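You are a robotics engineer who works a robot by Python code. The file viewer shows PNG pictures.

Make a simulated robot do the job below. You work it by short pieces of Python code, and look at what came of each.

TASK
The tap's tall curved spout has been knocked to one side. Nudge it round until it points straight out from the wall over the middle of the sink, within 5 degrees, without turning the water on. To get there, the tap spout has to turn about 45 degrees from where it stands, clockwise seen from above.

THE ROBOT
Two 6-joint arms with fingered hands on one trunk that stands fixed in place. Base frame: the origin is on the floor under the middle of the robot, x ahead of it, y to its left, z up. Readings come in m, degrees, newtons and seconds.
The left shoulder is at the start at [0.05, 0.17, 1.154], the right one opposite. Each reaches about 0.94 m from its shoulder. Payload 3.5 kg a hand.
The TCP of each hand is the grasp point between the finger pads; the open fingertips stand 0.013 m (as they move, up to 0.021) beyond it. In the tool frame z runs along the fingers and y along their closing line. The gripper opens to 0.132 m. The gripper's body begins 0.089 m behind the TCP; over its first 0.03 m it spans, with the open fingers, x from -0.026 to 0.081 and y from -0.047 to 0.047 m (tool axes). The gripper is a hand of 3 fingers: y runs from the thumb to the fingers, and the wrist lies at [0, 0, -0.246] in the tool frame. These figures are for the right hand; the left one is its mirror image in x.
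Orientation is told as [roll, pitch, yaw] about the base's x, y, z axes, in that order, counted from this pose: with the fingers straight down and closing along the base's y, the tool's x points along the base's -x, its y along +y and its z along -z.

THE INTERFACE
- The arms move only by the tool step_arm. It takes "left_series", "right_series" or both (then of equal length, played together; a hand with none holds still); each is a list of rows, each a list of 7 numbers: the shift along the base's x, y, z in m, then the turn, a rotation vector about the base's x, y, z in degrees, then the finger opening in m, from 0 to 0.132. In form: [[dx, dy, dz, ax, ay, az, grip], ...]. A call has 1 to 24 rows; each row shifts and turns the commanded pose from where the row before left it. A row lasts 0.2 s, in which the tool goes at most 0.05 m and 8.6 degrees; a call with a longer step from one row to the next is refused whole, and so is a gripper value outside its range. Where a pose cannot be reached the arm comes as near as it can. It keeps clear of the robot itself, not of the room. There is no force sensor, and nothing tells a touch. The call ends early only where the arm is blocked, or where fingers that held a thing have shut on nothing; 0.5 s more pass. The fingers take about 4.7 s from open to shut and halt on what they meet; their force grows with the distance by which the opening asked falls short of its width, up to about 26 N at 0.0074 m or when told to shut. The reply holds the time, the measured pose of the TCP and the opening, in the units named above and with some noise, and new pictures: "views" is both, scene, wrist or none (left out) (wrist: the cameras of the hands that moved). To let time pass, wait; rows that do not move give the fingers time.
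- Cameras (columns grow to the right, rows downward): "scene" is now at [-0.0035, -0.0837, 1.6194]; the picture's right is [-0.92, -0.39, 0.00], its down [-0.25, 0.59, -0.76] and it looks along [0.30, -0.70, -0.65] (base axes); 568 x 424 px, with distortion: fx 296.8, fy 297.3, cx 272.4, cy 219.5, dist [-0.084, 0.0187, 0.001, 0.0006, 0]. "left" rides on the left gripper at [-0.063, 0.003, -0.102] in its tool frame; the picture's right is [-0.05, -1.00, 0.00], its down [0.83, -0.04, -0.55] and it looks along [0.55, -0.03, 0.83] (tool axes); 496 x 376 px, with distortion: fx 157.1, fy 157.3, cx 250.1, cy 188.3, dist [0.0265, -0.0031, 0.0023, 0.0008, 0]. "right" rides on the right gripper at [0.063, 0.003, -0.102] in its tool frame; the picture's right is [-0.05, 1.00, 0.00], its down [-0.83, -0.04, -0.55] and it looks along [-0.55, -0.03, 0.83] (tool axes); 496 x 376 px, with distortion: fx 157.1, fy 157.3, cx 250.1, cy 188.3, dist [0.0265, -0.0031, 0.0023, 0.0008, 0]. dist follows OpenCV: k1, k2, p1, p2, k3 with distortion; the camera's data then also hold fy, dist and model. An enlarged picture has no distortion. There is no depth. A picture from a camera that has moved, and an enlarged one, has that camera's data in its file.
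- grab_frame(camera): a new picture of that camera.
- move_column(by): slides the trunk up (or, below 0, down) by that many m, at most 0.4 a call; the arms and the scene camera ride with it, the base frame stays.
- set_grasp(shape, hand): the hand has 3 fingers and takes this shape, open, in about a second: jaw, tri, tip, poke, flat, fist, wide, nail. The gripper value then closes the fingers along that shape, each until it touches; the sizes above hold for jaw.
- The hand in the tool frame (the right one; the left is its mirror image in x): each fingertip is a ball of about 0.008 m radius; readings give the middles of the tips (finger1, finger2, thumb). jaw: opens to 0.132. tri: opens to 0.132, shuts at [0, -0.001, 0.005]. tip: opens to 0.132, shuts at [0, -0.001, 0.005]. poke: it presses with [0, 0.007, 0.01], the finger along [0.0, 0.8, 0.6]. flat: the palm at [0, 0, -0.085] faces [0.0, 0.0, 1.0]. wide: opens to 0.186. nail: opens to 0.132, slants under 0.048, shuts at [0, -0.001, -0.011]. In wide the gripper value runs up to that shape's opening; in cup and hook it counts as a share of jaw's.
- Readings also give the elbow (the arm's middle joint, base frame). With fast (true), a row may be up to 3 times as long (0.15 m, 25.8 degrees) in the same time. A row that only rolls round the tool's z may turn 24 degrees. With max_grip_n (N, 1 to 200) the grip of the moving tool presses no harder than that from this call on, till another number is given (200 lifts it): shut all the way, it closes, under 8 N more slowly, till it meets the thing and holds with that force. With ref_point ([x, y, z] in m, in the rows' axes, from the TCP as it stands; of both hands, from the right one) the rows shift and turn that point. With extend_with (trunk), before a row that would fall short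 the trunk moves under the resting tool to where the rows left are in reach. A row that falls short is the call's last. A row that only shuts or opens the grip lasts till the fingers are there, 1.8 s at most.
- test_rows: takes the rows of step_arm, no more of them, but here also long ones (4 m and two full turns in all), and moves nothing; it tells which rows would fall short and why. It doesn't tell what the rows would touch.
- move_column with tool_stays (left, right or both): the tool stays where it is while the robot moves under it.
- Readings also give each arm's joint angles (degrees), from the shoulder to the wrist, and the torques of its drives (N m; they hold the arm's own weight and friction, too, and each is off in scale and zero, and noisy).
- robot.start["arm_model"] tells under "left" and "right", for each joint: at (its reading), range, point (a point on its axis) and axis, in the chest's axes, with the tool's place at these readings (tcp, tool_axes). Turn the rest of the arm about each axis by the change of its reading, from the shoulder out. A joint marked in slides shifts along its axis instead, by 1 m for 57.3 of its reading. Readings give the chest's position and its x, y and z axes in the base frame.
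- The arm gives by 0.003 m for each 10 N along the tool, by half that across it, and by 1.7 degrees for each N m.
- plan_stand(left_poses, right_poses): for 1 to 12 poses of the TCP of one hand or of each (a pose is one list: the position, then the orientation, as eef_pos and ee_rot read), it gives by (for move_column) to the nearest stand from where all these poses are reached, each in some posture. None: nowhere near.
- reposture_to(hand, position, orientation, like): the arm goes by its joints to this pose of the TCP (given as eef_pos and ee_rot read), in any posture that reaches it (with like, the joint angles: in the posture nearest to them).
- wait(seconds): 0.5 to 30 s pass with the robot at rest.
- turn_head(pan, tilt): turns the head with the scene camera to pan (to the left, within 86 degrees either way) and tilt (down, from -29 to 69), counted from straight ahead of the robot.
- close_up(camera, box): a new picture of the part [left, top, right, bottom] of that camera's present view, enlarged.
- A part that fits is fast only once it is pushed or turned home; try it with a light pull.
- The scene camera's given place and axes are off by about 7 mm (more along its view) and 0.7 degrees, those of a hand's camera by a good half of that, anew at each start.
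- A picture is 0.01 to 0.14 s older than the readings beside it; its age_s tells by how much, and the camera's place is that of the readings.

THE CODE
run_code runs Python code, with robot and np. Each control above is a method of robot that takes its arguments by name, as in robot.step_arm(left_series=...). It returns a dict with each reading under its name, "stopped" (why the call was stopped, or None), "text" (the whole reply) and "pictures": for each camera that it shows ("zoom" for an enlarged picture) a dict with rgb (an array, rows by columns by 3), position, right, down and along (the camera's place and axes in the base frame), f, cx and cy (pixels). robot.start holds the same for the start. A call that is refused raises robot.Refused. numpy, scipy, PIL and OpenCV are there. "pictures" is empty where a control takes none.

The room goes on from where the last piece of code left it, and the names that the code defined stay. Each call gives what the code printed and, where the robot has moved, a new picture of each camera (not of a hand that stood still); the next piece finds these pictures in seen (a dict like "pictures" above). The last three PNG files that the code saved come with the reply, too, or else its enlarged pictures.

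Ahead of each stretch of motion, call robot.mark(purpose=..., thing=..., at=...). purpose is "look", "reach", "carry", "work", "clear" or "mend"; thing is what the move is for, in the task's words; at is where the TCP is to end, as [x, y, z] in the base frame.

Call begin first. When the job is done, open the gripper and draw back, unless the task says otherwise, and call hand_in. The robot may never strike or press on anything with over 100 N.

Request:
begin()

```text
The code runs in /workdir/runs/start0.
time_s: 0.0
left_eef_pos: [0.6828, 0.1708, 1.0868]
left_ee_rot: [-0.1, 0.0, -0.1]
left_grip_width: 0.132
left_shape: jaw
left_fingertips: [[-0.0123, 0.0745, 0.0054], [0.0122, 0.0738, 0.0046], [-0.0002, -0.075, 0.0034]]
left_joint angles: [0.0, 105.8, 0.0, 13.6, 0.0, -105.8, 90.0]
left_joint torques: [-0.08, 14.42, -0.5, 8.68, 0.07, 0.05, 0.05]
left_elbow: [0.5854, 0.1704, 1.3072]
right_eef_pos: [0.6826, -0.1705, 1.0791]
right_ee_rot: [-0.1, 0.0, 0.0]
right_grip_width: 0.1317
right_shape: jaw
right_fingertips: [[0.0123, 0.0733, 0.0053], [-0.0112, 0.0739, 0.0049], [0.0005, -0.0752, 0.0043]]
right_joint angles: [0.0, 105.2, 0.0, 13.5, 0.0, -105.2, -90.0]
right_joint torques: [-1.03, 21.12, -0.42, 7.94, -0.14, -0.31, 0.03]
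right_elbow: [0.5878, -0.1722, 1.3005]
trunk travel left (down, up): [-0.639, 0.071]
chest position: [0.0002, 0.0004, 1.1535]
chest axes: [[1.0, 0.0, -0.0004], [0.0, 1.0, 0.0], [0.0004, 0.0, 1.0]]
head pan, tilt: [-66.9, 40.2]
at 0 s; pictures: scene, right, left
```

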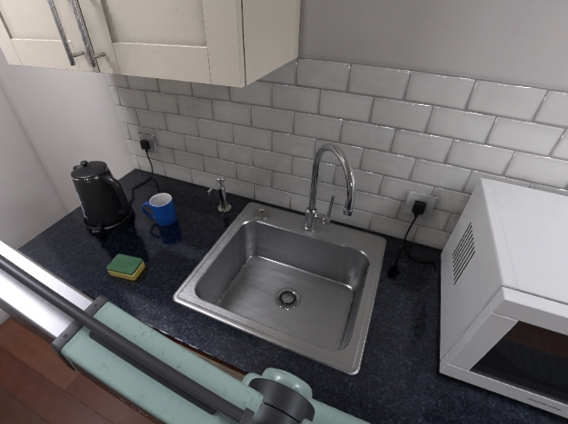

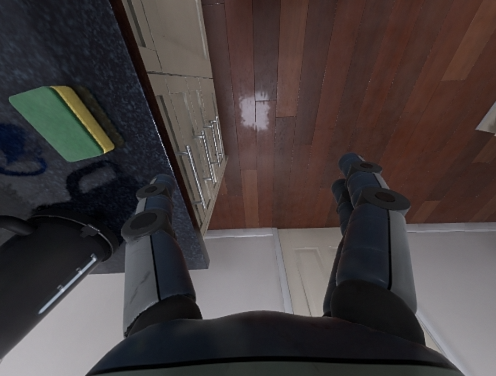

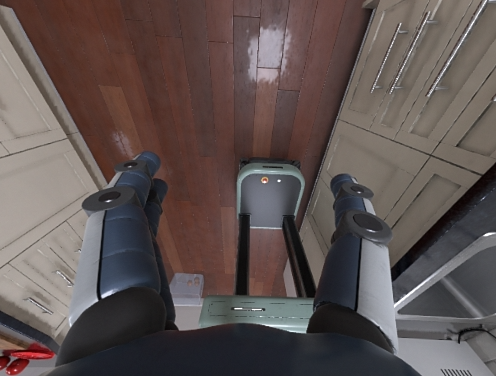

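```python
import json
print(robot.start.keys())
print(robot.start["arm_model"])
for k,p in robot.start["pictures"].items():
    print(k,{a:b for a,b in p.items() if a!='rgb'})
z1=robot.close_up(camera="scene",box=[270,130,390,250])
z2=robot.close_up(camera="scene",box=[160,130,430,390])
for z in (z1,z2):
    p=z['pictures']['zoom']; print({a:b for a,b in p.items() if a!='rgb'},p['rgb'].shape)
```

```text
dict_keys(['stopped', 'text', 'time_s', 'left_eef_pos', 'left_ee_rot', 'left_grip_width', 'left_shape', 'left_fingertips', 'left_joint angles', 'left_joint torques', 'left_elbow', 'right_eef_pos', 'right_ee_rot', 'right_grip_width', 'right_shape', 'right_fingertips', 'right_joint angles', 'right_joint torques', 'right_elbow', 'trunk travel left (down, up)', 'chest position', 'chest axes', 'head pan, tilt', 'pictures', 'arm_model'])
{'left': {'at': [0.01, 105.85, 0.01, 13.59, 0.01, -105.8, 90.0], 'range': [[-107.0, 107.0], [38.0, 138.0], [0.0, 0.0], [0.0, 16.0], [-164.0, 164.0], [-115.0, 115.0], [-172.0, 172.0]], 'point': [[0.0496, 0.17, -0.1293], [0.0495, 0.17, 0.0007], [0.3381, 0.1701, 0.0828], [0.5855, 0.1701, 0.1531], [0.5855, 0.1701, 0.1531], [0.6817, 0.1701, 0.1804], [0.6818, 0.1701, 0.1154]], 'axis': [[-0.0004, 0.0, 1.0], [0.0002, -1.0, 0.0], [0.0, 0.0, 0.0], [0.9619, 0.0001, 0.2734], [-0.9619, -0.0001, -0.2734], [0.0001, -1.0, 0.0002], [-0.0013, 0.0002, 1.0]], 'slides': [False, False, False, True, False, False, False], 'tcp': [0.682, 0.1701, -0.0659], 'tool_axes': [[-1.0, -0.0001, -0.0013], [-0.0001, 1.0, -0.0002], [0.0013, -0.0002, -1.0]]}, 'right': {'at': [0.0, 105.25, 0.0, 13.47, 0.0, -105.25, -90.0], 'range': [[-107.0, 107.0], [38.0, 138.0], [0.0, 0.0], [0.0, 16.0], [-164.0, 164.0], [-115.0, 115.0], [-172.0, 172.0]], 'point': [[0.0496, -0.17, -0.1293], [0.0495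, -0.17, 0.0007], [0.3389, -0.17, 0.0797], [0.585, -0.17, 0.1469], [0.585, -0.17, 0.1469], [0.6815, -0.17, 0.1732], [0.6815, -0.17, 0.1082]], 'axis': [[0.0004, 0.0, -1.0], [0.0, -1.0, 0.0], [0.0, 0.0, 0.0], [0.9647, 0.0, 0.2633], [0.9647, 0.0, 0.2633], [0.0, -1.0, 0.0001], [0.0004, -0.0001, -1.0]], 'slides': [False, False, False, True, False, False, False], 'tcp': [0.6815, -0.17, -0.0731], 'tool_axes': [[-1.0, 0.0001, -0.0004], [0.0001, 1.0, -0.0001], [0.0004, -0.0001, -1.0]]}}
scene {'position': array([-0.0035, -0.0837,  1.6194]), 'right': array([-9.196e-01, -3.928e-01,  4.000e-04]), 'down': array([-0.2541,  0.5941, -0.7632]), 'along': array([ 0.2996, -0.702 , -0.6461]), 'f': 296.8, 'cx': 272.4, 'cy': 219.5, 'fy': 297.3, 'dist': array([-0.084 ,  0.0187,  0.001 ,  0.0006,  0.    ]), 'model': 'radial', 'age_s': 0.014}
right {'position': array([ 0.6213, -0.1683,  1.1812]), 'right': array([ 5.090e-02,  9.987e-01, -2.000e-04]), 'down': array([ 0.8308, -0.0423,  0.5549]), 'along': array([ 0.5542, -0.0284, -0.8319]), 'f': 157.1, 'cx': 250.1, 'cy': 188.3, 'fy': 157.3, 'dist': array([ 0.0265, -0.0031,  0.0023,  0.0008,  0.    ]), 'model': 'radial', 'age_s': 0.034}
left {'position': array([0.7457, 0.1745, 1.1897]), 'right': array([ 5.020e-02, -9.987e-01,  1.000e-04]), 'down': array([-0.8294, -0.0416,  0.5571]), 'along': array([-0.5564, -0.028 , -0.8305]), 'f': 157.1, 'cx': 250.1, 'cy': 188.3, 'fy': 157.3, 'dist': array([ 0.0265, -0.0031,  0.0023,  0.0008,  0.    ]), 'model': 'radial', 'age_s': 0.039}
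{'position': array([-0.0035, -0.0837,  1.6194]), 'right': array([-9.196e-01, -3.928e-01,  4.000e-04]), 'down': array([-0.2541,  0.5941, -0.7632]), 'along': array([ 0.2996, -0.702 , -0.6461]), 'f': 1024.2, 'cx': 81.0, 'cy': 314.9, 'age_s': 0.014} (421, 568, 3)
{'position': array([-0.0035, -0.0837,  1.6194]), 'right': array([-9.196e-01, -3.928e-01,  4.000e-04]), 'down': array([-0.2541,  0.5941, -0.7632]), 'along': array([ 0.2996, -0.702 , -0.6461]), 'f': 462.1, 'cx': 246.3, 'cy': 143.6, 'age_s': 0.014} (421, 568, 3)
at 0 s; pictures: 002_zoom.png, 003_zoom.png
```

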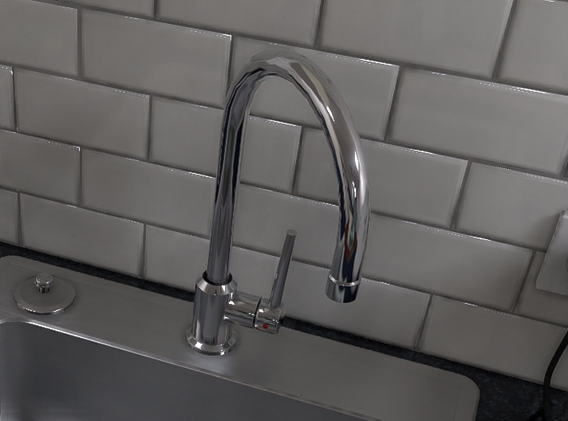

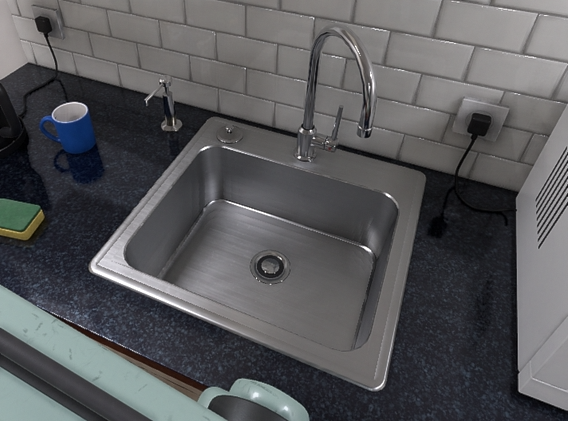

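```python
import cv2
from PIL import Image
Z={}
Z['tap']=z1['pictures']['zoom']; Z['sink']=z2['pictures']['zoom']
Z['s_sp']=robot.close_up(camera="scene",box=[90,235,170,295])['pictures']['zoom']
Z['r_sp']=robot.close_up(camera="right",box=[0,70,140,175])['pictures']['zoom']
Z['l_sink']=robot.close_up(camera="left",box=[356,230,496,376])['pictures']['zoom']
def ray(p,u,v):
    if 'dist' in p:
        K=np.array([[p['f'],0,p['cx']],[0,p['fy'],p['cy']],[0,0,1]])
        x,y=cv2.undistortPoints(np.array([[[u,v]]],float),K,np.array(p['dist']))[0,0]
    else:
        x,y=(u-p['cx'])/p['f'],(v-p['cy'])/p['f']
    d=x*np.array(p['right'])+y*np.array(p['down'])+np.array(p['along'])
    return np.array(p['position']),d/np.linalg.norm(d)
def proj(p,X):
    X=np.atleast_2d(X)-np.array(p['position'])
    c=np.stack([X@np.array(p[k]) for k in ('right','down','along')],1)
    if 'dist' in p:
        K=np.array([[p['f'],0,p['cx']],[0,p['fy'],p['cy']],[0,0,1]])
        return cv2.projectPoints(c,np.zeros(3),np.zeros(3),K,np.array(p['dist']))[0][:,0]
    return np.stack([c[:,0]/c[:,2]*p['f']+p['cx'],c[:,1]/c[:,2]*p['f']+p['cy']],1)
def onz(p,u,v,z):
    o,d=ray(p,u,v); return o+d*(z-o[2])/d[2]
def tri(rs):
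    A=np.zeros((3,3));b=np.zeros(3)
    for o,d in rs:
        M=np.eye(3)-np.outer(d,d);A+=M;b+=M@o
    X=np.linalg.solve(A,b)
    return X,[np.linalg.norm(np.cross(X-o,d)) for o,d in rs]
np.set_printoptions(precision=4,suppress=True)
```

```text
at 0 s; pictures: 004_zoom.png, 005_zoom.png, 006_zoom.png
```

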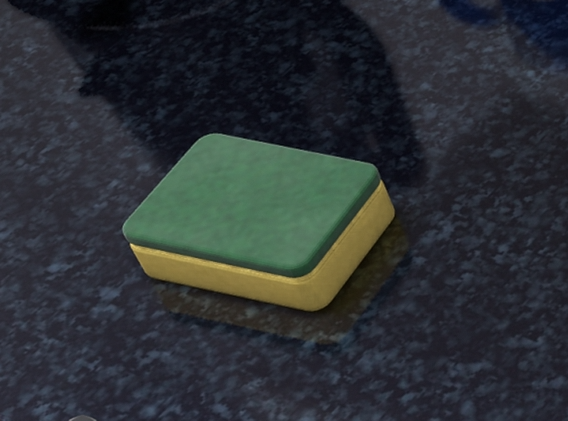

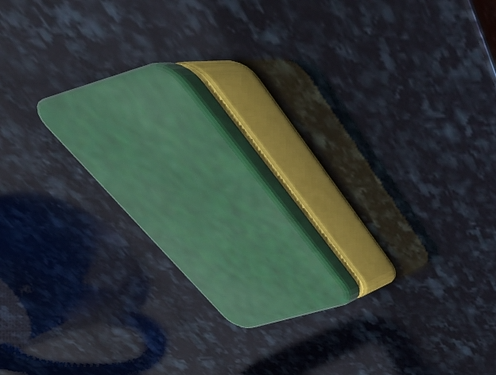

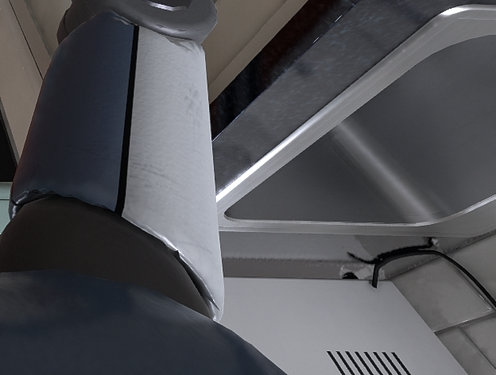

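```python
for n,a,b in [('A',(208,131),(238,331)),('B',(380,166),(34,104)),('C',(302,268),(162,63)),('D',(120,231),(348,304)),('Cb',(322,313),(243,60))]:
    print(n,tri([ray(Z['s_sp'],*a),ray(Z['r_sp'],*b)]))
for h in (0.88,0.90,0.92):
    print(h)
    for n,uv in [('FL',(85,269)),('FR',(383,394)),('BR',(427,173)),('BL',(211,115)),('tap',(305,157))]:
        print(n,onz(Z['sink'],*uv,h))
    print('tapbase',onz(Z['tap'],211,340,h))
```

```text
A (array([ 0.7216, -0.4888,  0.92  ]), [np.float64(0.0031144629768545076), np.float64(0.003114462976854636)])
B (array([ 0.6239, -0.5005,  0.9238]), [np.float64(0.001820965585723794), np.float64(0.0018209655857236425)])
C (array([ 0.6132, -0.4392,  0.924 ]), [np.float64(0.0023864396204388927), np.float64(0.002386439620438913)])
D (array([ 0.7104, -0.4256,  0.9207]), [np.float64(0.003537352641777333), np.float64(0.003537352641777401)])
Cb (array([ 0.6132, -0.4384,  0.8922]), [np.float64(0.002044720769755379), np.float64(0.002044720769755239)])
0.88
FL [ 0.4745 -0.4335  0.88  ]
FR [-0.0804 -0.43    0.88  ]
BR [-0.0846 -0.9544  0.88  ]
BL [ 0.4725 -0.9587  0.88  ]
tap [ 0.1906 -0.8967  0.88  ]
tapbase [ 0.193  -0.9038  0.88  ]
0.9
FL [ 0.4615 -0.424   0.9   ]
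FR [-0.0783 -0.4207  0.9   ]
BR [-0.0824 -0.9308  0.9   ]
BL [ 0.4597 -0.9351  0.9   ]
tap [ 0.1854 -0.8747  0.9   ]
tapbase [ 0.1877 -0.8816  0.9   ]
0.92
FL [ 0.4486 -0.4145  0.92  ]
FR [-0.0762 -0.4113  0.92  ]
BR [-0.0802 -0.9073  0.92  ]
BL [ 0.4468 -0.9114  0.92  ]
tap [ 0.1801 -0.8527  0.92  ]
tapbase [ 0.1824 -0.8594  0.92  ]
at 0 s; pictures: none, as the robot has not moved
```

```python
im=Z['tap']['rgb']
big=cv2.resize(im[30:370,160:400],None,fx=3,fy=3,interpolation=cv2.INTER_CUBIC)
big=np.clip((big/255.)**0.7*255,0,255).astype(np.uint8)
Image.fromarray(big).save('big.png')
B=np.array([0.188,-0.883])
for ang in (35,40,45,50,55):
    dirv=np.array([-np.sin(np.radians(ang)),np.cos(np.radians(ang)),0]); n=np.array([dirv[1],-dirv[0],0])
    out=[]
    for uv in [(217,280),(228,170),(240,95),(275,62),(320,95),(352,170),(353,220),(342,293)]:
        o,d=ray(Z['tap'],*uv); t=(np.r_[B,0]-o)@n/(d@n); X=o+t*d
        out.append((round(float((X-np.r_[B,0])@dirv),3),round(float(X[2]),3)))
    print(ang,out)
```

```text
35 [(-0.002, 0.978), (-0.004, 1.107), (0.005, 1.189), (0.07, 1.252), (0.157, 1.268), (0.222, 1.246), (0.237, 1.215), (0.243, 1.156)]
40 [(-0.001, 0.979), (-0.004, 1.107), (0.004, 1.188), (0.059, 1.245), (0.134, 1.255), (0.193, 1.226), (0.207, 1.191), (0.212, 1.127)]
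45 [(-0.001, 0.979), (-0.003, 1.107), (0.003, 1.188), (0.051, 1.241), (0.117, 1.244), (0.171, 1.209), (0.184, 1.173), (0.189, 1.105)]
50 [(-0.001, 0.979), (-0.003, 1.108), (0.003, 1.188), (0.045, 1.238), (0.105, 1.236), (0.155, 1.197), (0.167, 1.157), (0.172, 1.087)]
55 [(-0.001, 0.979), (-0.002, 1.108), (0.003, 1.187), (0.041, 1.235), (0.096, 1.23), (0.143, 1.186), (0.154, 1.145), (0.159, 1.072)]
at 0 s; pictures: big.png
```

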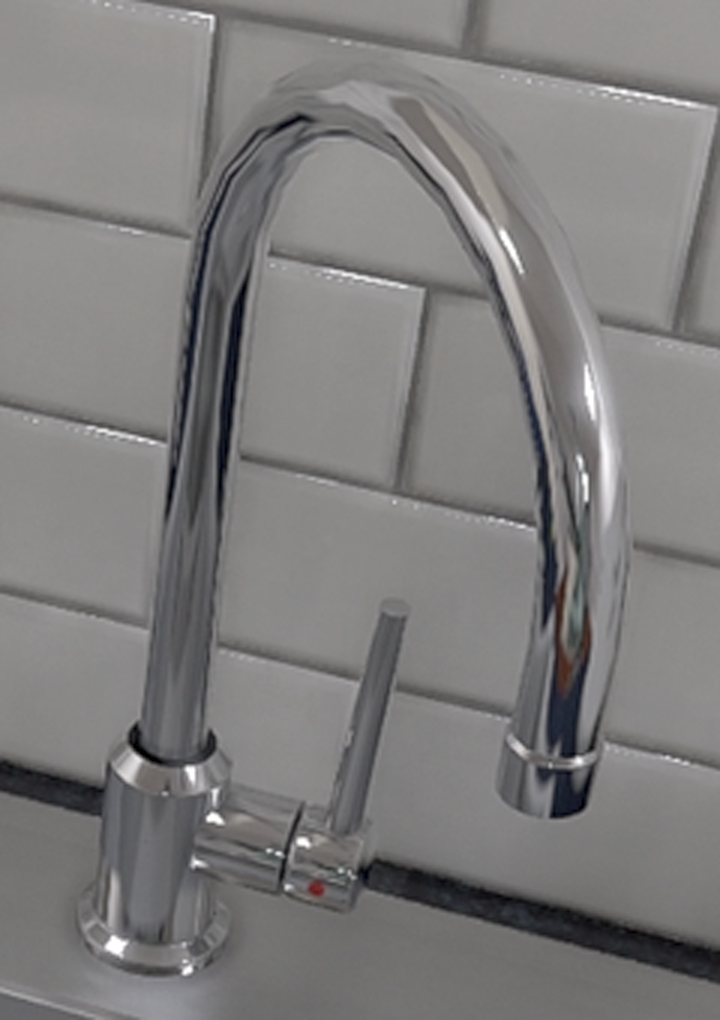

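```python
S=robot.start['pictures']['scene']
def ony(p,u,v,y):
    o,d=ray(p,u,v); return o+d*(y-o[1])/d[1]
print('wall foot',onz(S,440,250,0.895),onz(S,137,168,0.895))
c=ony(S,299,58,-0.955);print('cab back corner',c)
print('cab front corner',onz(S,243,87,c[2]),onz(S,100,72,c[2]),onz(S,10,64,c[2]))
m=onz(S,440,373,0.905);print('micro bottom front',m)
print('micro top front',ony(S,503,287,m[1]))
k=onz(S,110,225,0.895);print('kettle',k,ony(S,85,163,k[1]))
k=onz(S,224,209,0.895);print('soap',k,ony(S,220,178,k[1]))
print('lever top',ony(Z['tap'],291,233,-0.883))
print('counter edge',onz(S,240,371,0.895),onz(S,20,248,0.895))
Image.fromarray(cv2.resize(S['rgb'],None,fx=2,fy=2,interpolation=cv2.INTER_CUBIC)).save('s.png')
```

```text
wall foot [-0.263  -0.9491  0.895 ] [ 1.0922 -0.9684  0.895 ]
cab back corner [ 0.2873 -0.955   1.44  ]
cab front corner [ 0.3007 -0.642   1.44  ] [ 0.7152 -0.6422  1.44  ] [ 1.1157 -0.643   1.44  ]
micro bottom front [-0.2605 -0.498   0.905 ]
micro top front [-0.2443 -0.498   1.2305]
kettle [ 0.8862 -0.5995  0.895 ] [ 0.8709 -0.5995  1.1646]
soap [ 0.5335 -0.8546  0.895 ] [ 0.5333 -0.8546  1.0387]
lever top [ 0.123  -0.883   1.0561]
counter edge [ 0.184 -0.326  0.895] [ 1.1022 -0.3716  0.895 ]
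at 0 s; pictures: s.png
```

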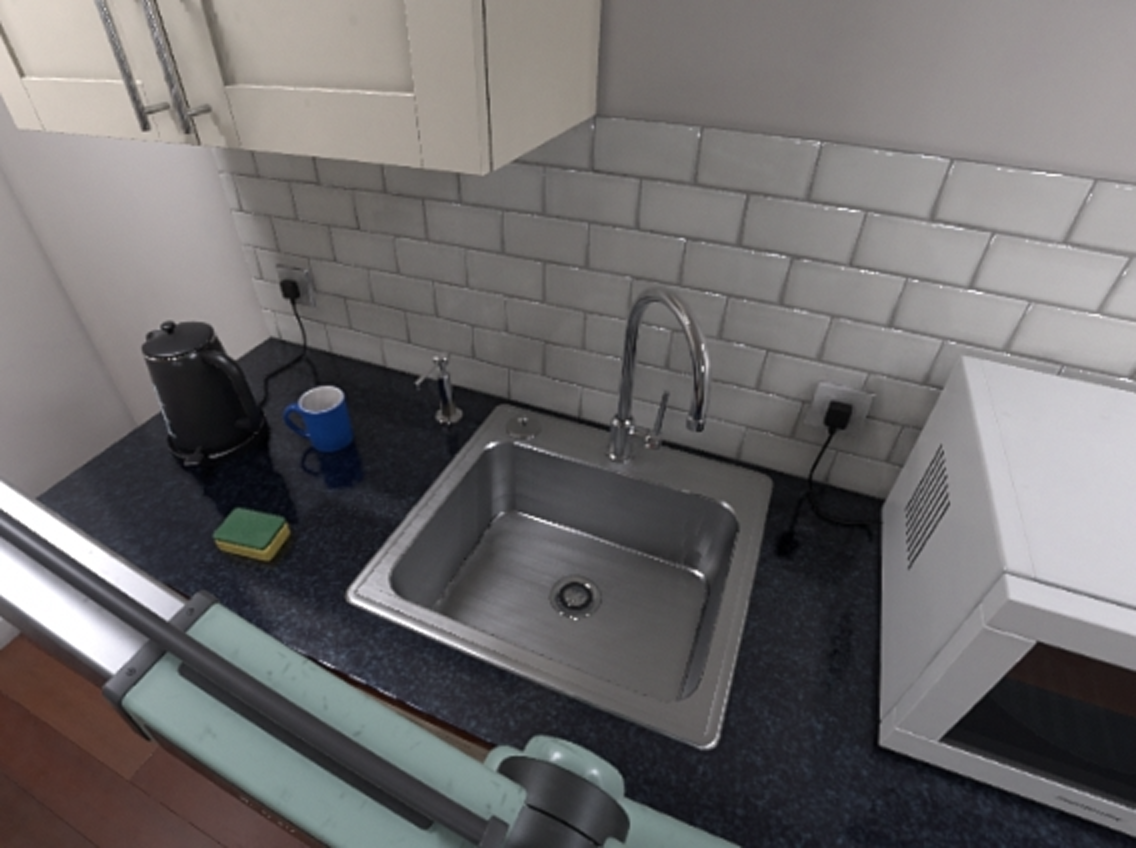

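```python
from scipy.spatial.transform import Rotation as R
R0=R.from_matrix(np.diag([-1.,1,-1]))
def ori(yaw,tilt): return R.from_euler('z',yaw,degrees=True)*R.from_euler('y',-tilt,degrees=True)
def toolM(r): return (r*R0).as_matrix()
def rows_from(p,r,poses):
    rows=[]
    for P,Q,g in poses:
        rows.append([*map(float,P-p),*map(float,(Q*r.inv()).as_rotvec(degrees=True)),float(g)]); p,r=P,Q
    return rows
p0=np.array(robot.start['right_eef_pos']); r0=R.from_euler('xyz',robot.start['right_ee_rot'],degrees=True)
Ps=np.array([p0,[0.60,-0.48,1.16],[0.17,-0.58,1.31],[0.036,-0.712,1.272]])
tt=np.linspace(0,1,400)[:,None]
C=(1-tt)**3*Ps[0]+3*(1-tt)**2*tt*Ps[1]+3*(1-tt)*tt**2*Ps[2]+tt**3*Ps[3]
L=np.r_[0,np.cumsum(np.linalg.norm(np.diff(C,axis=0),axis=1))]
w=np.ones(24); w[:3]=[.3,.6,.85]; w[-4:]=[.85,.65,.45,.2]; s=np.cumsum(w)/w.sum()
poses=[]
for si in s:
    P=np.array([np.interp(si*L[-1],L,C[:,i]) for i in range(3)])
    a=np.sin(si*np.pi/2)
    poses.append((P,ori(-55*a,45*a),0.132+(0.07-0.132)*min(1,si*1.15)))
rows=rows_from(p0,r0,poses)
for (P,Q,g),rw in zip(poses,rows):
    W=P-0.246*toolM(Q)[:,2]; d=W-np.array([0.05,-0.17,1.154])
    cab=np.linalg.norm([max(0,0.29-W[0]),max(0,W[1]+0.62),max(0,1.44-W[2])])
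    print(P,W,round(np.linalg.norm(d),3),round(np.degrees(np.arctan2(d[1],d[0])),1),'cab',round(cab,3),round(np.linalg.norm(rw[:3]),3),round(np.linalg.norm(rw[3:6]),1))
print(robot.test_rows(right_series=rows)['text'])
```

```text
[ 0.6792 -0.1824  1.0823] [ 0.6749 -0.1824  1.3282] 0.649 -1.1 cab 0.452 0.013 1.6
[ 0.6713 -0.2059  1.0889] [ 0.6583 -0.2051  1.3346] 0.636 -3.3 cab 0.428 0.026 3.2
[ 0.6578 -0.2381  1.0988] [ 0.6327 -0.2349  1.3435] 0.616 -6.4 cab 0.397 0.036 4.5
[ 0.6384 -0.2742  1.1111] [ 0.5997 -0.2664  1.3539] 0.593 -10.0 cab 0.364 0.043 5.3
[ 0.6159 -0.3081  1.1238] [ 0.5645 -0.2941  1.364 ] 0.569 -13.6 cab 0.335 0.043 5.2
[ 0.5906 -0.34    1.1368] [ 0.5276 -0.318   1.3736] 0.546 -17.2 cab 0.309 0.043 5.1
[ 0.5629 -0.3698  1.1499] [ 0.4898 -0.3387  1.3827] 0.524 -21.0 cab 0.287 0.043 4.9
[ 0.5333 -0.3977  1.163 ] [ 0.4515 -0.3565  1.3913] 0.502 -24.9 cab 0.268 0.043 4.8
[ 0.5021 -0.4239  1.1759] [ 0.4131 -0.372   1.3993] 0.483 -29.1 cab 0.251 0.043 4.6
[ 0.4696 -0.4485  1.1885] [ 0.375  -0.3856  1.4067] 0.465 -33.6 cab 0.237 0.043 4.3
[ 0.4359 -0.4718  1.2008] [ 0.3371 -0.3979  1.4137] 0.449 -38.4 cab 0.224 0.043 4.1
[ 0.4014 -0.494   1.2127] [ 0.2997 -0.4094  1.4201] 0.436 -43.8 cab 0.212 0.043 3.8
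[ 0.3661 -0.5152  1.2241] [ 0.2626 -0.4204  1.4261] 0.427 -49.7 cab 0.202 0.043 3.5
[ 0.3302 -0.5357  1.2348] [ 0.2259 -0.4314  1.4318] 0.42 -56.1 cab 0.199 0.043 3.2
[ 0.2937 -0.5556  1.2449] [ 0.1894 -0.4428  1.437 ] 0.417 -62.9 cab 0.204 0.043 2.9
[ 0.2569 -0.5753  1.2541] [ 0.1531 -0.4549  1.4417] 0.418 -70.1 cab 0.215 0.043 2.6
[ 0.2199 -0.5949  1.2622] [ 0.1168 -0.468   1.446 ] 0.422 -77.4 cab 0.23 0.043 2.2
[ 0.1827 -0.6148  1.2691] [ 0.0805 -0.4824  1.4496] 0.431 -84.4 cab 0.251 0.043 1.8
[ 0.1456 -0.6354  1.2744] [ 0.0443 -0.4987  1.4522] 0.444 -91.0 cab 0.274 0.043 1.4
[ 0.109  -0.6571  1.2776] [ 0.0085 -0.5173  1.4533] 0.46 -96.8 cab 0.3 0.043 1.1
[ 0.0787 -0.6771  1.2779] [-0.0214 -0.5356  1.4525] 0.477 -101.0 cab 0.323 0.036 0.6
[ 0.0565 -0.6938  1.2761] [-0.0433 -0.5515  1.4502] 0.492 -103.7 cab 0.34 0.028 0.3
[ 0.0421 -0.7062  1.2736] [-0.0577 -0.5637  1.4475] 0.503 -105.3 cab 0.352 0.019 0.1
[ 0.036 -0.712  1.272] [-0.0638 -0.5695  1.4459] 0.508 -105.9 cab 0.357 0.009 0.0
right hand would fall short: row 15 (row 15: joint 3 at its end (1 is at the shoulder); short by 0.032 m and 2.0 degrees; another posture of the arm reaches the last pose; with extend_with the robot looks for a place from which the rows are in reach)
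right fingertips at the last pose, as now bent (base frame): [[0.093, -0.665, 1.261], [0.103, -0.679, 1.278], [-0.024, -0.757, 1.27]]
at 0 s; pictures: scene
```

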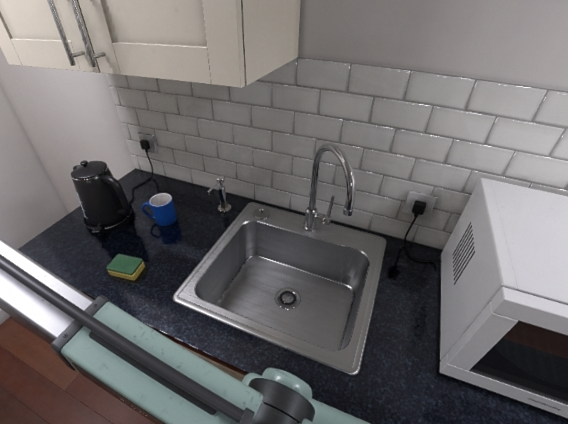

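```python
Ps=np.array([p0,[0.60,-0.49,1.16],[0.18,-0.59,1.31],[0.040,-0.714,1.278]])
C=(1-tt)**3*Ps[0]+3*(1-tt)**2*tt*Ps[1]+3*(1-tt)*tt**2*Ps[2]+tt**3*Ps[3]
L=np.r_[0,np.cumsum(np.linalg.norm(np.diff(C,axis=0),axis=1))]
poses=[]
for si in s:
    P=np.array([np.interp(si*L[-1],L,C[:,i]) for i in range(3)])
    poses.append((P,ori(-53*si,40*si),0.132+(0.07-0.132)*min(1,si*1.15)))
rows=rows_from(p0,r0,poses)
for (P,Q,g),rw in zip(poses,rows):
    W=P-0.246*toolM(Q)[:,2]; d=W-np.array([0.05,-0.17,1.154])
    cab=np.linalg.norm([max(0,0.29-W[0]),max(0,W[1]+0.62),max(0,1.44-W[2])])
    print(P,W,round(np.linalg.norm(d),3),round(np.degrees(np.arctan2(d[1],d[0])),1),'cab',round(cab,3),round(np.linalg.norm(rw[:3]),3),round(np.linalg.norm(rw[3:6]),1))
print(robot.test_rows(right_series=rows)['text'])
```

```text
[ 0.6793 -0.1825  1.0822] [ 0.6768 -0.1825  1.3282] 0.651 -1.1 cab 0.452 0.013 1.0
[ 0.6717 -0.2061  1.0887] [ 0.6643 -0.2058  1.3345] 0.641 -3.3 cab 0.427 0.026 1.9
[ 0.6586 -0.2386  1.0983] [ 0.6443 -0.2375  1.3439] 0.628 -6.5 cab 0.394 0.036 2.7
[ 0.6401 -0.2752  1.1103] [ 0.6177 -0.2725  1.3553] 0.611 -10.2 cab 0.358 0.043 3.2
[ 0.6183 -0.3098  1.1229] [ 0.588  -0.3047  1.367 ] 0.594 -14.1 cab 0.324 0.043 3.2
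[ 0.5938 -0.3424  1.1358] [ 0.5558 -0.3343  1.3787] 0.577 -18.0 cab 0.292 0.043 3.2
[ 0.5669 -0.3729  1.1489] [ 0.5214 -0.3611  1.3904] 0.561 -22.1 cab 0.264 0.043 3.2
[ 0.538  -0.4016  1.162 ] [ 0.4854 -0.3854  1.4018] 0.545 -26.3 cab 0.238 0.043 3.2
[ 0.5073 -0.4284  1.175 ] [ 0.448  -0.4072  1.4128] 0.531 -30.8 cab 0.215 0.043 3.2
[ 0.4753 -0.4536  1.1878] [ 0.4097 -0.4269  1.4234] 0.518 -35.5 cab 0.194 0.043 3.2
[ 0.4421 -0.4775  1.2003] [ 0.3706 -0.4445  1.4334] 0.506 -40.6 cab 0.176 0.043 3.2
[ 0.4078 -0.5     1.2125] [ 0.331  -0.4605  1.4428] 0.497 -45.9 cab 0.16 0.043 3.2
[ 0.3728 -0.5216  1.2241] [ 0.2911 -0.4748  1.4514] 0.489 -51.7 cab 0.145 0.043 3.2
[ 0.3371 -0.5423  1.2353] [ 0.2512 -0.4879  1.4593] 0.484 -57.7 cab 0.138 0.043 3.2
[ 0.3007 -0.5623  1.2457] [ 0.2113 -0.4999  1.4662] 0.482 -64.0 cab 0.144 0.043 3.2
[ 0.264  -0.5819  1.2553] [ 0.1715 -0.5112  1.4721] 0.482 -70.4 cab 0.161 0.043 3.2
[ 0.2269 -0.6013  1.264 ] [ 0.1322 -0.522   1.4768] 0.485 -76.9 cab 0.186 0.043 3.2
[ 0.1896 -0.6208  1.2715] [ 0.0933 -0.5326  1.48  ] 0.49 -83.2 cab 0.215 0.043 3.2
[ 0.1522 -0.6408  1.2774] [ 0.055  -0.5436  1.4814] 0.497 -89.2 cab 0.247 0.043 3.2
[ 0.1152 -0.6617  1.2813] [ 0.0178 -0.5553  1.4806] 0.506 -94.8 cab 0.28 0.043 3.2
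[ 0.0843 -0.6808  1.2824] [-0.0126 -0.5666  1.4775] 0.516 -99.0 cab 0.307 0.036 2.7
[ 0.0615 -0.6967  1.2813] [-0.0347 -0.5764  1.4732] 0.524 -101.8 cab 0.328 0.028 2.1
[ 0.0464 -0.7085  1.2793] [-0.0491 -0.5841  1.4688] 0.529 -103.5 cab 0.341 0.019 1.4
[ 0.04  -0.714  1.278] [-0.0552 -0.5877  1.4664] 0.532 -104.1 cab 0.347 0.009 0.6
every row is in reach
right fingertips at the last pose, as now bent (base frame): [[0.095, -0.664, 1.268], [0.106, -0.679, 1.283], [-0.019, -0.761, 1.276]]
at 0 s; pictures: scene
```

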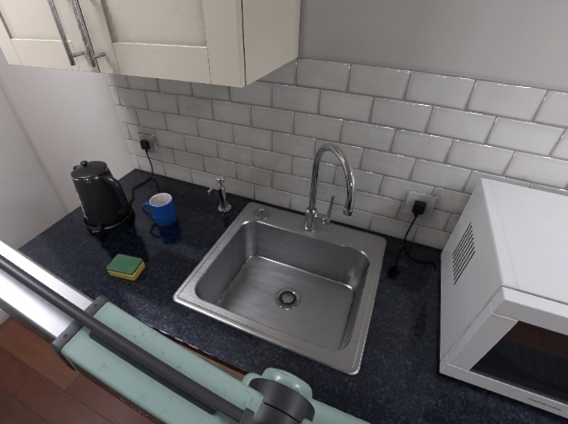

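```python
robot.mark(purpose="reach",thing="tap spout",at=[0.040,-0.714,1.278])
r1=robot.step_arm(right_series=rows,views="both")
print(r1['text'])
H1=r1['pictures']['right']
Z['h1']=robot.close_up(camera="right",box=[150,20,370,376])['pictures']['zoom']
Image.fromarray(cv2.resize(H1['rgb'],None,fx=2.5,fy=2.5,interpolation=cv2.INTER_CUBIC)).save('h1.png')
```

```text
time_s: 6.2
left_eef_pos: [0.682, 0.1686, 1.0861]
left_ee_rot: [-0.1, 0.0, -0.1]
left_grip_width: 0.132
left_shape: jaw
left_fingertips: [[-0.0123, 0.0745, 0.0054], [0.0122, 0.0738, 0.0046], [-0.0002, -0.075, 0.0034]]
left_joint angles: [0.0, 105.8, 0.0, 13.6, 0.0, -105.8, 90.0]
left_joint torques: [-0.01, 14.12, -0.74, 9.1, 0.04, 0.06, 0.01]
left_elbow: [0.5876, 0.1704, 1.3052]
right_eef_pos: [0.0411, -0.7129, 1.2771]
right_ee_rot: [0.3, -39.9, -53.3]
right_grip_width: 0.0695
right_shape: jaw
right_fingertips: [[0.0117, 0.0432, 0.0047], [-0.0121, 0.0437, 0.0052], [-0.0001, -0.0433, 0.0037]]
right_joint angles: [104.1, 126.1, 0.0, 6.4, 30.3, -97.4, -129.2]
right_joint torques: [-1.15, 15.71, -0.39, 17.97, 0.27, 0.1, 0.02]
right_elbow: [-0.0348, -0.5069, 1.4094]
right joints allow a turn about the tool's z of: [300.0, -40.0]
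trunk travel left (down, up): [-0.639, 0.071]
chest position: [0.0002, 0.001, 1.1536]
chest axes: [[1.0, 0.0, 0.0003], [0.0, 1.0, 0.0005], [-0.0003, -0.0005, 1.0]]
head pan, tilt: [-66.9, 40.2]
at 6 s; pictures: scene, right, h1.png
```

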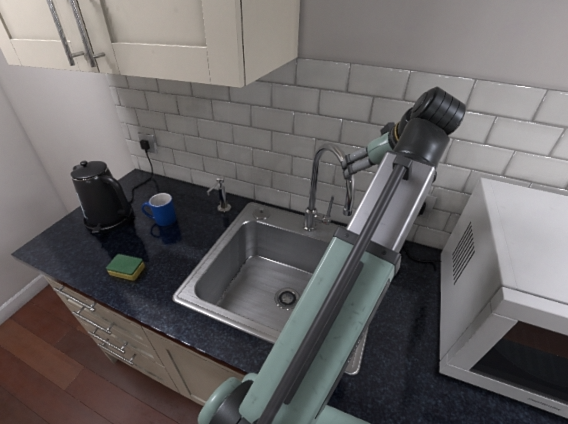

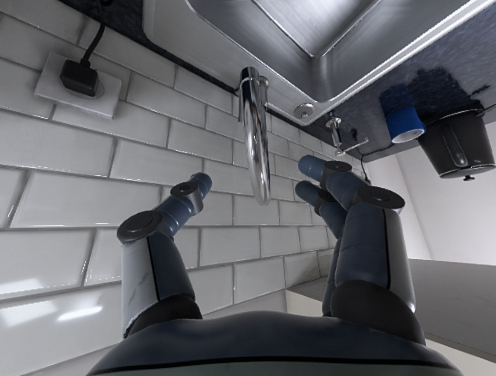

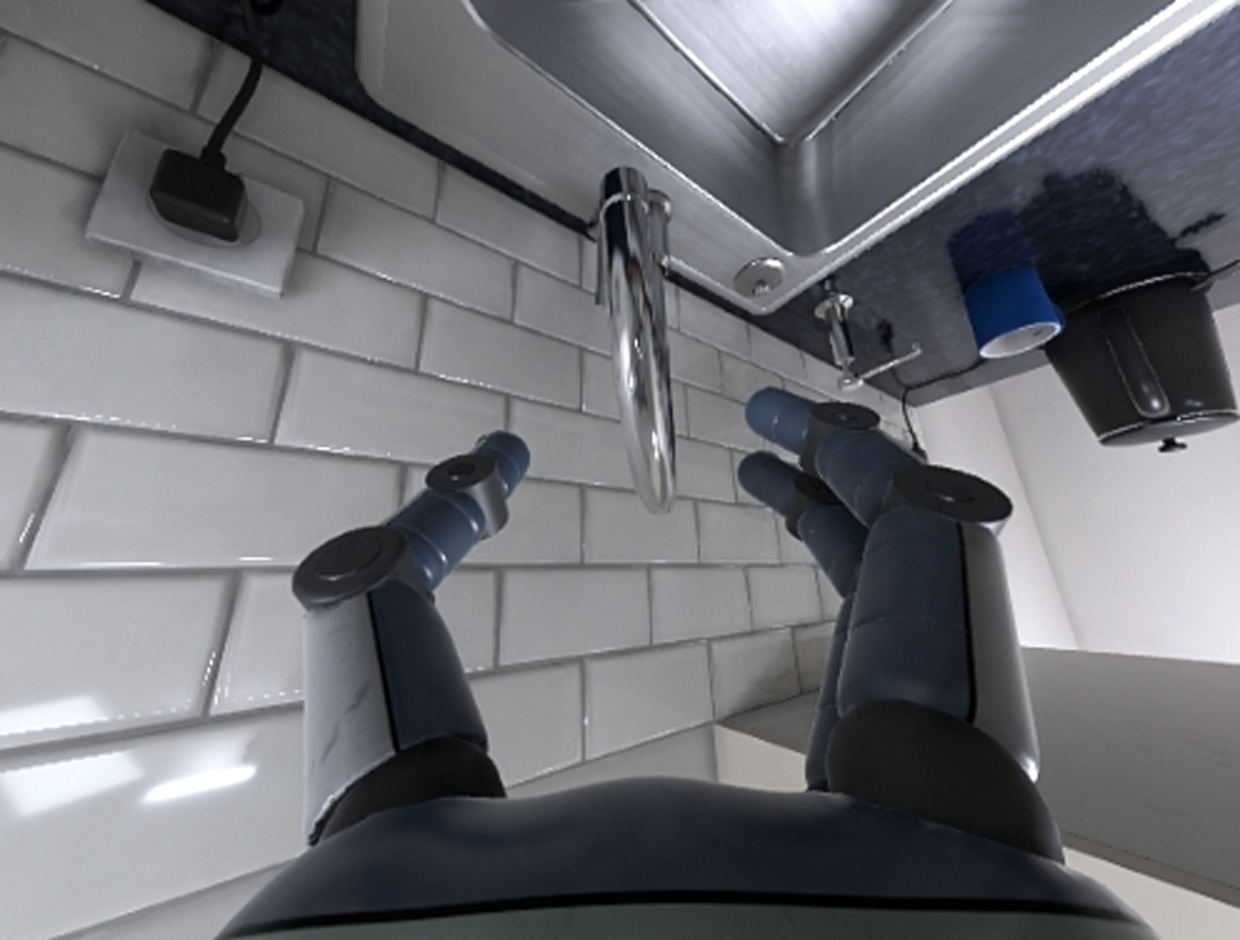

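```python
Z['h1b']=robot.close_up(camera="right",box=[215,55,325,130])['pictures']['zoom']
Z['h1c']=robot.close_up(camera="right",box=[100,50,330,250])['pictures']['zoom']
def pose(r): return np.array(r['right_eef_pos']),R.from_euler('xyz',r['right_ee_rot'],degrees=True)
def ontool(p,r,u,v,x):
    P,Q=pose(r);M=toolM(Q);o,d=ray(p,u,v);o=M.T@(o-P);d=M.T@d
    return o+d*(x-o[0])/d[0]
print('tip',ontool(H1,r1,503/2.5,456/2.5,0))
for x in (0.009,0.012):
    print('dip',ontool(H1,r1,460/2.5,471/2.5,x),'pip',ontool(H1,r1,352/2.5,555/2.5,x))
    H0=robot.start['pictures']['right']
    print(' open dip',ontool(H0,robot.start,152,190,x),'pip',ontool(H0,robot.start,146,221,x),ontool(H0,robot.start,163,183,0))
```

```text
tip [ 0.     -0.038   0.0035]
dip [ 0.009  -0.0413 -0.018 ] pip [ 0.009  -0.0521 -0.0461]
 open dip [ 0.009  -0.0616 -0.0206] pip [ 0.009  -0.0502 -0.0476] [ 0.     -0.0689  0.0028]
dip [ 0.012  -0.0388 -0.0227] pip [ 0.012  -0.049  -0.0492]
 open dip [ 0.012  -0.058  -0.0253] pip [ 0.012  -0.0473 -0.0507] [ 0.     -0.0689  0.0028]
at 6 s; pictures: 014_zoom.png, 015_zoom.png
```

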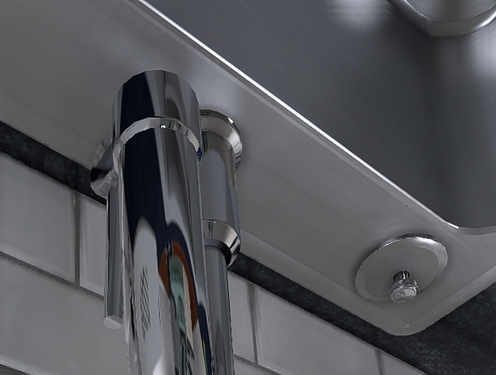

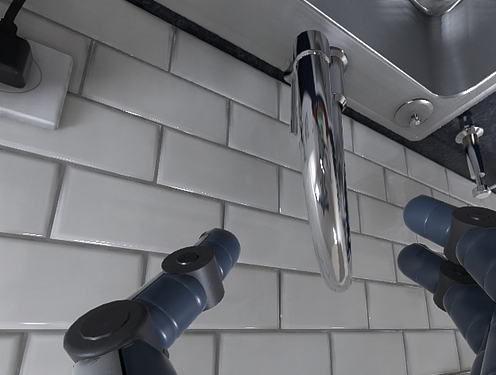

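```python
from scipy.optimize import least_squares
P1,Q1=pose(r1);M1=toolM(Q1)
tips=np.array([[0.012,0.0432,0.005],[-0.012,0.0432,0.005],[0,-0.0436,0.004]])
print(proj(Z['h1c'],P1+tips@M1.T))
pairs=[('lever',Z['tap'],(291,233),Z['h1b'],(113,322)),
('knob',Z['tap'],(44,278),Z['h1b'],(403,295)),
('ring',Z['tap'],(344,279),Z['h1b'],(157,146)),
('soap',Z['sink'],(171,125),H1,(833/2.5,305/2.5)),
('soaptip',Z['sink'],(146,100),H1,(919/2.5,351/2.5)),
('mug',Z['sink'],(70,112),H1,(1020/2.5,340/2.5)),
('kettle',S,(84,162),H1,(1173/2.5,446/2.5)),
('sockTL',Z['sink'],(463,98),H1,(280/2.5,297/2.5)),
('sockTR',Z['sink'],(509,109),H1,(85/2.5,236/2.5)),
('BR',Z['sink'],(424,174),H1,(362/2.5,88/2.5)),
('BL',Z['sink'],(212,117),Z['h1b'],(408,335))]
for n,a,ua,b,ub in pairs: print(n,tri([ray(a,*ua),ray(b,*ub)]))
def corr(p,e,M=np.eye(3)):
    q=dict(p); Rr=R.from_rotvec(M@e[3:]).as_matrix()
    q['position']=np.array(p['position'])+M@e[:3]
    for k in ('right','down','along'): q[k]=Rr@np.array(p[k])
    return q
tipuv=np.array([[424,215],[416,260],[219,248]])
def res(e):
    out=[e[:3]/0.007,e[3:6]/np.radians(.6),e[6:9]/0.004,e[9:12]/np.radians(.35)]
    for n,a,ua,b,ub in pairs:
        o1,d1=ray(corr(a,e[:6]),*ua);o2,d2=ray(corr(b,e[6:],M1),*ub);c=np.cross(d1,d2)
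        out.append([(o1-o2)@c/np.linalg.norm(c)/0.003])
    out.append(((proj(corr(Z['h1c'],e[6:],M1),P1+tips@M1.T)-tipuv)/2.5).ravel())
    return np.concatenate(out)
sol=least_squares(res,np.zeros(12));E=sol.x;print(E,sol.fun)
for n,a,ua,b,ub in pairs: print(n,tri([ray(corr(a,E[:6]),*ua),ray(corr(b,E[6:],M1),*ub)])[0])
print('base',tri([ray(corr(Z['tap'],E[:6]),211,340),ray(corr(Z['h1b'],E[6:],M1),204,140)]))
```

```text
[[423.2074 209.8475]
 [414.503  261.4579]
 [206.5573 247.6406]]
lever (array([ 0.1206, -0.8533,  1.0847]), [np.float64(0.006876533319275512), np.float64(0.0068765333192755546)])
knob (array([ 0.3727, -0.8616,  0.9482]), [np.float64(0.0062030031724791875), np.float64(0.006203003172479044)])
ring (array([ 0.0586, -0.7345,  1.1372]), [np.float64(0.007690807813583379), np.float64(0.007690807813583172)])
soap (array([ 0.524 , -0.843 ,  0.9188]), [np.float64(0.004327805264555135), np.float64(0.004327805264555002)])
soaptip (array([ 0.5219, -0.7598,  1.0464]), [np.float64(0.0032135255518406726), np.float64(0.003213525551840452)])
mug (array([ 0.6856, -0.6961,  1.0101]), [np.float64(0.0033499803560229106), np.float64(0.003349980356022821)])
kettle (array([ 0.9139, -0.6229,  1.147 ]), [np.float64(0.00011305066199963212), np.float64(0.00011305066199977409)])
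sockTL (array([-0.1324, -1.2214,  0.9347]), [np.float64(0.002129627977492321), np.float64(0.002129627977492433)])
sockTR (array([-0.2018, -1.0253,  1.0523]), [np.float64(0.003904773536187834), np.float64(0.00390477353618763)])
BR (array([-0.0704, -0.9462,  0.8814]), [np.float64(0.008020126566560863), np.float64(0.008020126566560865)])
BL (array([ 0.4411, -0.9046,  0.9266]), [np.float64(0.005227499821839395), np.float64(0.005227499821839185)])
[ 0.0035 -0.0011  0.0015 -0.0061  0.0021  0.0098  0.0037 -0.0024 -0.0049
  0.0006 -0.0003  0.0021] [ 0.4971 -0.1588  0.2155 -0.5844  0.1982  0.9335  0.9346 -0.5985 -1.2299
  0.0904 -0.0414  0.3503 -0.1734 -0.3381 -0.1313  0.2797  0.2412 -0.3717
  0.358   0.1777 -0.0716 -0.0933  0.0462  0.1874 -0.9125  0.0566  0.6848
 -0.3786  0.346 ]
lever [ 0.1314 -0.8755  1.07  ]
knob [ 0.3855 -0.8715  0.9397]
ring [ 0.0629 -0.7407  1.1337]
soap [ 0.5381 -0.8502  0.9115]
soaptip [ 0.5346 -0.7636  1.0428]
mug [ 0.698  -0.6972  1.0071]
kettle [ 0.9283 -0.6216  1.1461]
sockTL [-0.0894 -0.946   1.109 ]
sockTR [-0.1719 -0.9409  1.1096]
BR [-0.0648 -0.9129  0.9221]
BL [ 0.4566 -0.9164  0.9166]
base (array([ 0.1919, -0.8644,  0.9238]), [np.float64(0.0007499567828281044), np.float64(0.0007499567828279957)])
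at 6 s; pictures: none, as the robot has not moved
```

```python
pairs+= [('A',Z['s_sp'],(208,131),Z['r_sp'],(238,331)),('B',Z['s_sp'],(380,166),Z['r_sp'],(34,104)),('C',Z['s_sp'],(302,268),Z['r_sp'],(162,63)),('D',Z['s_sp'],(120,231),Z['r_sp'],(348,304)),('Cb',Z['s_sp'],(322,313),Z['r_sp'],(243,60)),('base',Z['tap'],(211,340),Z['h1b'],(204,140))]
def pts(e): return {n:tri([ray(corr(a,e[:6]),*ua),ray(corr(b,e[6:],toolM(r0) if b is Z['r_sp'] else M1),*ub)])[0] for n,a,ua,b,ub in pairs}
def res(e):
    out=[e[:3]/0.007,e[3:6]/np.radians(.6),e[6:9]/0.004,e[9:12]/np.radians(.35)]
    for n,a,ua,b,ub in pairs:
        o1,d1=ray(corr(a,e[:6]),*ua);o2,d2=ray(corr(b,e[6:],toolM(r0) if b is Z['r_sp'] else M1),*ub);c=np.cross(d1,d2)
        out.append([(o1-o2)@c/np.linalg.norm(c)/0.002])
    out.append(((proj(corr(Z['h1c'],e[6:],M1),P1+tips@M1.T)-tipuv)/2.5).ravel())
    X=pts(e)
    out.append([(X['BL'][2]-X['Cb'][2]-0.006)/0.005,(X['soap'][2]-X['Cb'][2]-0.004)/0.005,(X['base'][2]-X['BL'][2]-0.005)/0.005])
    return np.concatenate(out)
sol=least_squares(res,np.zeros(12));E=sol.x;print(E,sol.fun)
X=pts(E)
for n in X: print(n,X[n])
B=X['base'][:2];dv=X['ring'][:2]-B;print('reach',np.linalg.norm(dv),'angle',np.degrees(np.arctan2(-dv[0],dv[1])))
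dirv=np.r_[dv/np.linalg.norm(dv),0];n=np.array([dirv[1],-dirv[0],0])
arc=[]
for uv in [(231,140),(240,95),(258,70),(280,62),(302,72),(322,97),(341,133),(352,175),(353,220),(344,279)]:
    o,d=ray(corr(Z['tap'],E[:6]),*uv); t=(np.r_[B,0]-o)@n/(d@n); Y=o+t*d
    arc.append([(Y-np.r_[B,0])@dirv,Y[2]])
arc=np.array(arc);print(arc)
cf=least_squares(lambda c:np.hypot(arc[1:-1,0]-c[0],arc[1:-1,1]-c[1])-c[2],[.09,1.15,.09]);print(cf.x,cf.fun)
for n_,uv in [('FL',(85,269)),('FR',(383,394)),('BR',(427,173)),('BL',(211,115))]:
    print(n_,onz(corr(Z['sink'],E[:6]),*uv,X['BL'][2]))
```

```text
[ 0.0054 -0.0011  0.0032 -0.0039 -0.001   0.0063  0.0037 -0.0023 -0.0045
 -0.0013 -0.0015  0.0061] [ 0.7719 -0.1537  0.4561 -0.3706 -0.0927  0.6064  0.9357 -0.5625 -1.116
 -0.2101 -0.2443  1.0015 -0.3027 -0.5908 -0.0828  0.3421  0.3727 -0.5143
  0.6332  0.3466 -0.0237 -0.1945 -0.0502  0.1204 -1.1033  0.1119  1.2668
 -0.0208  0.6739  0.1973 -1.0487  0.1333  0.6052 -0.5559  0.6078  0.3517
 -0.1842  0.1584]
lever [ 0.1326 -0.8763  1.0693]
knob [ 0.3872 -0.8722  0.9401]
ring [ 0.0641 -0.7413  1.1328]
soap [ 0.54   -0.851   0.9126]
soaptip [ 0.5364 -0.7646  1.0441]
mug [ 0.6999 -0.6984  1.0093]
kettle [ 0.9294 -0.6233  1.1496]
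sockTL [-0.0892 -0.9472  1.1069]
sockTR [-0.1718 -0.9413  1.1076]
BR [-0.0637 -0.9137  0.9195]
BL [ 0.4582 -0.9171  0.9173]
A [ 0.7132 -0.478   0.9383]
B [ 0.6197 -0.491   0.94  ]
C [ 0.6094 -0.4312  0.9403]
D [ 0.7019 -0.4161  0.9396]
Cb [ 0.6093 -0.4304  0.9095]
base [ 0.1937 -0.865   0.9231]
reach 0.1791128762429361 angle 46.33582954463021
[[-0.004   1.1572]
 [ 0.0024  1.2045]
 [ 0.0251  1.2382]
 [ 0.0544  1.2585]
 [ 0.0849  1.2641]
 [ 0.1141  1.2574]
 [ 0.1433  1.2425]
 [ 0.1644  1.2188]
 [ 0.1755  1.1859]
 [ 0.1792  1.1328]]
[0.0865 1.1736 0.0897] [-0.0001 -0.0006  0.0011  0.0008 -0.0014 -0.0003  0.0004  0.0002]
FL [ 0.4618 -0.4191  0.9173]
FR [-0.0687 -0.4189  0.9173]
BR [-0.0698 -0.9223  0.9173]
BL [ 0.4644 -0.9237  0.9173]
at 6 s; pictures: none, as the robot has not moved
```

```python
B=np.array([0.194,-0.867]);rc,zc=0.155,1.232
def pushpose(th,gap=0.0):
    Q=ori(-78+25*th/46,40);M=toolM(Q)
    c=np.array([B[0]-rc*np.sin(np.radians(th)),B[1]+rc*np.cos(np.radians(th)),zc])
    return c-M@np.array([0,-0.024+gap,-0.010]),Q,0.07
Pin,Qin,_=pushpose(46,0.008);print(Pin,M1.T@(Pin-P1))
Pc,Qc,_=poses[-1]
inp=[(Pc+(Pin-Pc)*a,Qin,0.07) for a in (0.15,0.42,0.7,0.9,1.0)]
rows_in=rows_from(Pc,Qc,inp)
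ths=[47,45,42.5,39.5,36,32.5,29,25.5,22,18.5,15,12,9.5,7.5,6,5]
pp=[pushpose(t) if t<=46 else pushpose(46,0.003) for t in ths]
rows_push=rows_from(Pin,Qin,pp)
print(pp[-1][0],pp[-1][0]-0.246*toolM(pp[-1][1])[:,2])
print(robot.test_rows(right_series=rows_in+rows_push+rows_from(*pp[-1][:2],[pushpose(-3)]))['text'])
```

```text
[ 0.0991 -0.7548  1.2243] [-0.0186  0.021   0.0844]
[ 0.2053 -0.7127  1.2243] [ 0.1652 -0.5598  1.4128]
every row is in reach
right fingertips at the last pose, as now bent (base frame): [[0.268, -0.7, 1.214], [0.271, -0.718, 1.23], [0.184, -0.724, 1.222]]
at 6 s; pictures: scene
```

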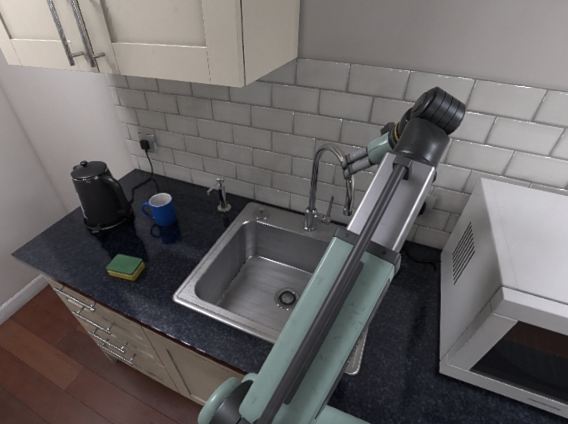

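```python
robot.mark(purpose="reach",thing="tap spout",at=[float(x) for x in Pin])
r2=robot.step_arm(right_series=rows_in,views="both")
for k in ('stopped','right_eef_pos','right_ee_rot','right_fingertips','right_joint angles','right_joint torques'): print(k,r2[k])
def model(th,B=B):
    d=np.array([-np.sin(np.radians(th)),np.cos(np.radians(th))])
    rz=[(0,z) for z in np.linspace(0.92,1.17,6)]+[(0.09-0.09*np.cos(a),1.172+0.09*np.sin(a)) for a in np.linspace(0,np.pi,13)]+[(0.18,1.133)]
    return np.array([[*(B+r*d),z] for r,z in rz])
def overlay(p,r,th,name,k=2):
    q=corr(p,E[6:],toolM(pose(r)[1])) if r is not None else corr(p,E[:6])
    im=cv2.resize(p['rgb'],None,fx=k,fy=k,interpolation=cv2.INTER_CUBIC)
    for u,v in proj(q,model(th)): cv2.circle(im,(int(u*k+k/2),int(v*k+k/2)),2,(255,0,0),-1)
    Image.fromarray(im).save(name)
Z['h2']=robot.close_up(camera="right",box=[110,50,350,280])['pictures']['zoom']
overlay(Z['h2'],r2,46,'o2.png')
```

```text
stopped None
right_eef_pos [0.0986, -0.7543, 1.2259]
right_ee_rot [0.2, -39.8, -53.3]
right_fingertips [[0.0117, 0.0432, 0.0047], [-0.0121, 0.0437, 0.0052], [-0.0001, -0.0433, 0.0037]]
right_joint angles [95.7, 119.6, 0.0, 6.3, 25.9, -88.4, -126.0]
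right_joint torques [-1.25, 15.41, -0.12, 14.88, 0.2, 0.24, 0.0]
at 8 s; pictures: scene, right, o2.png
```

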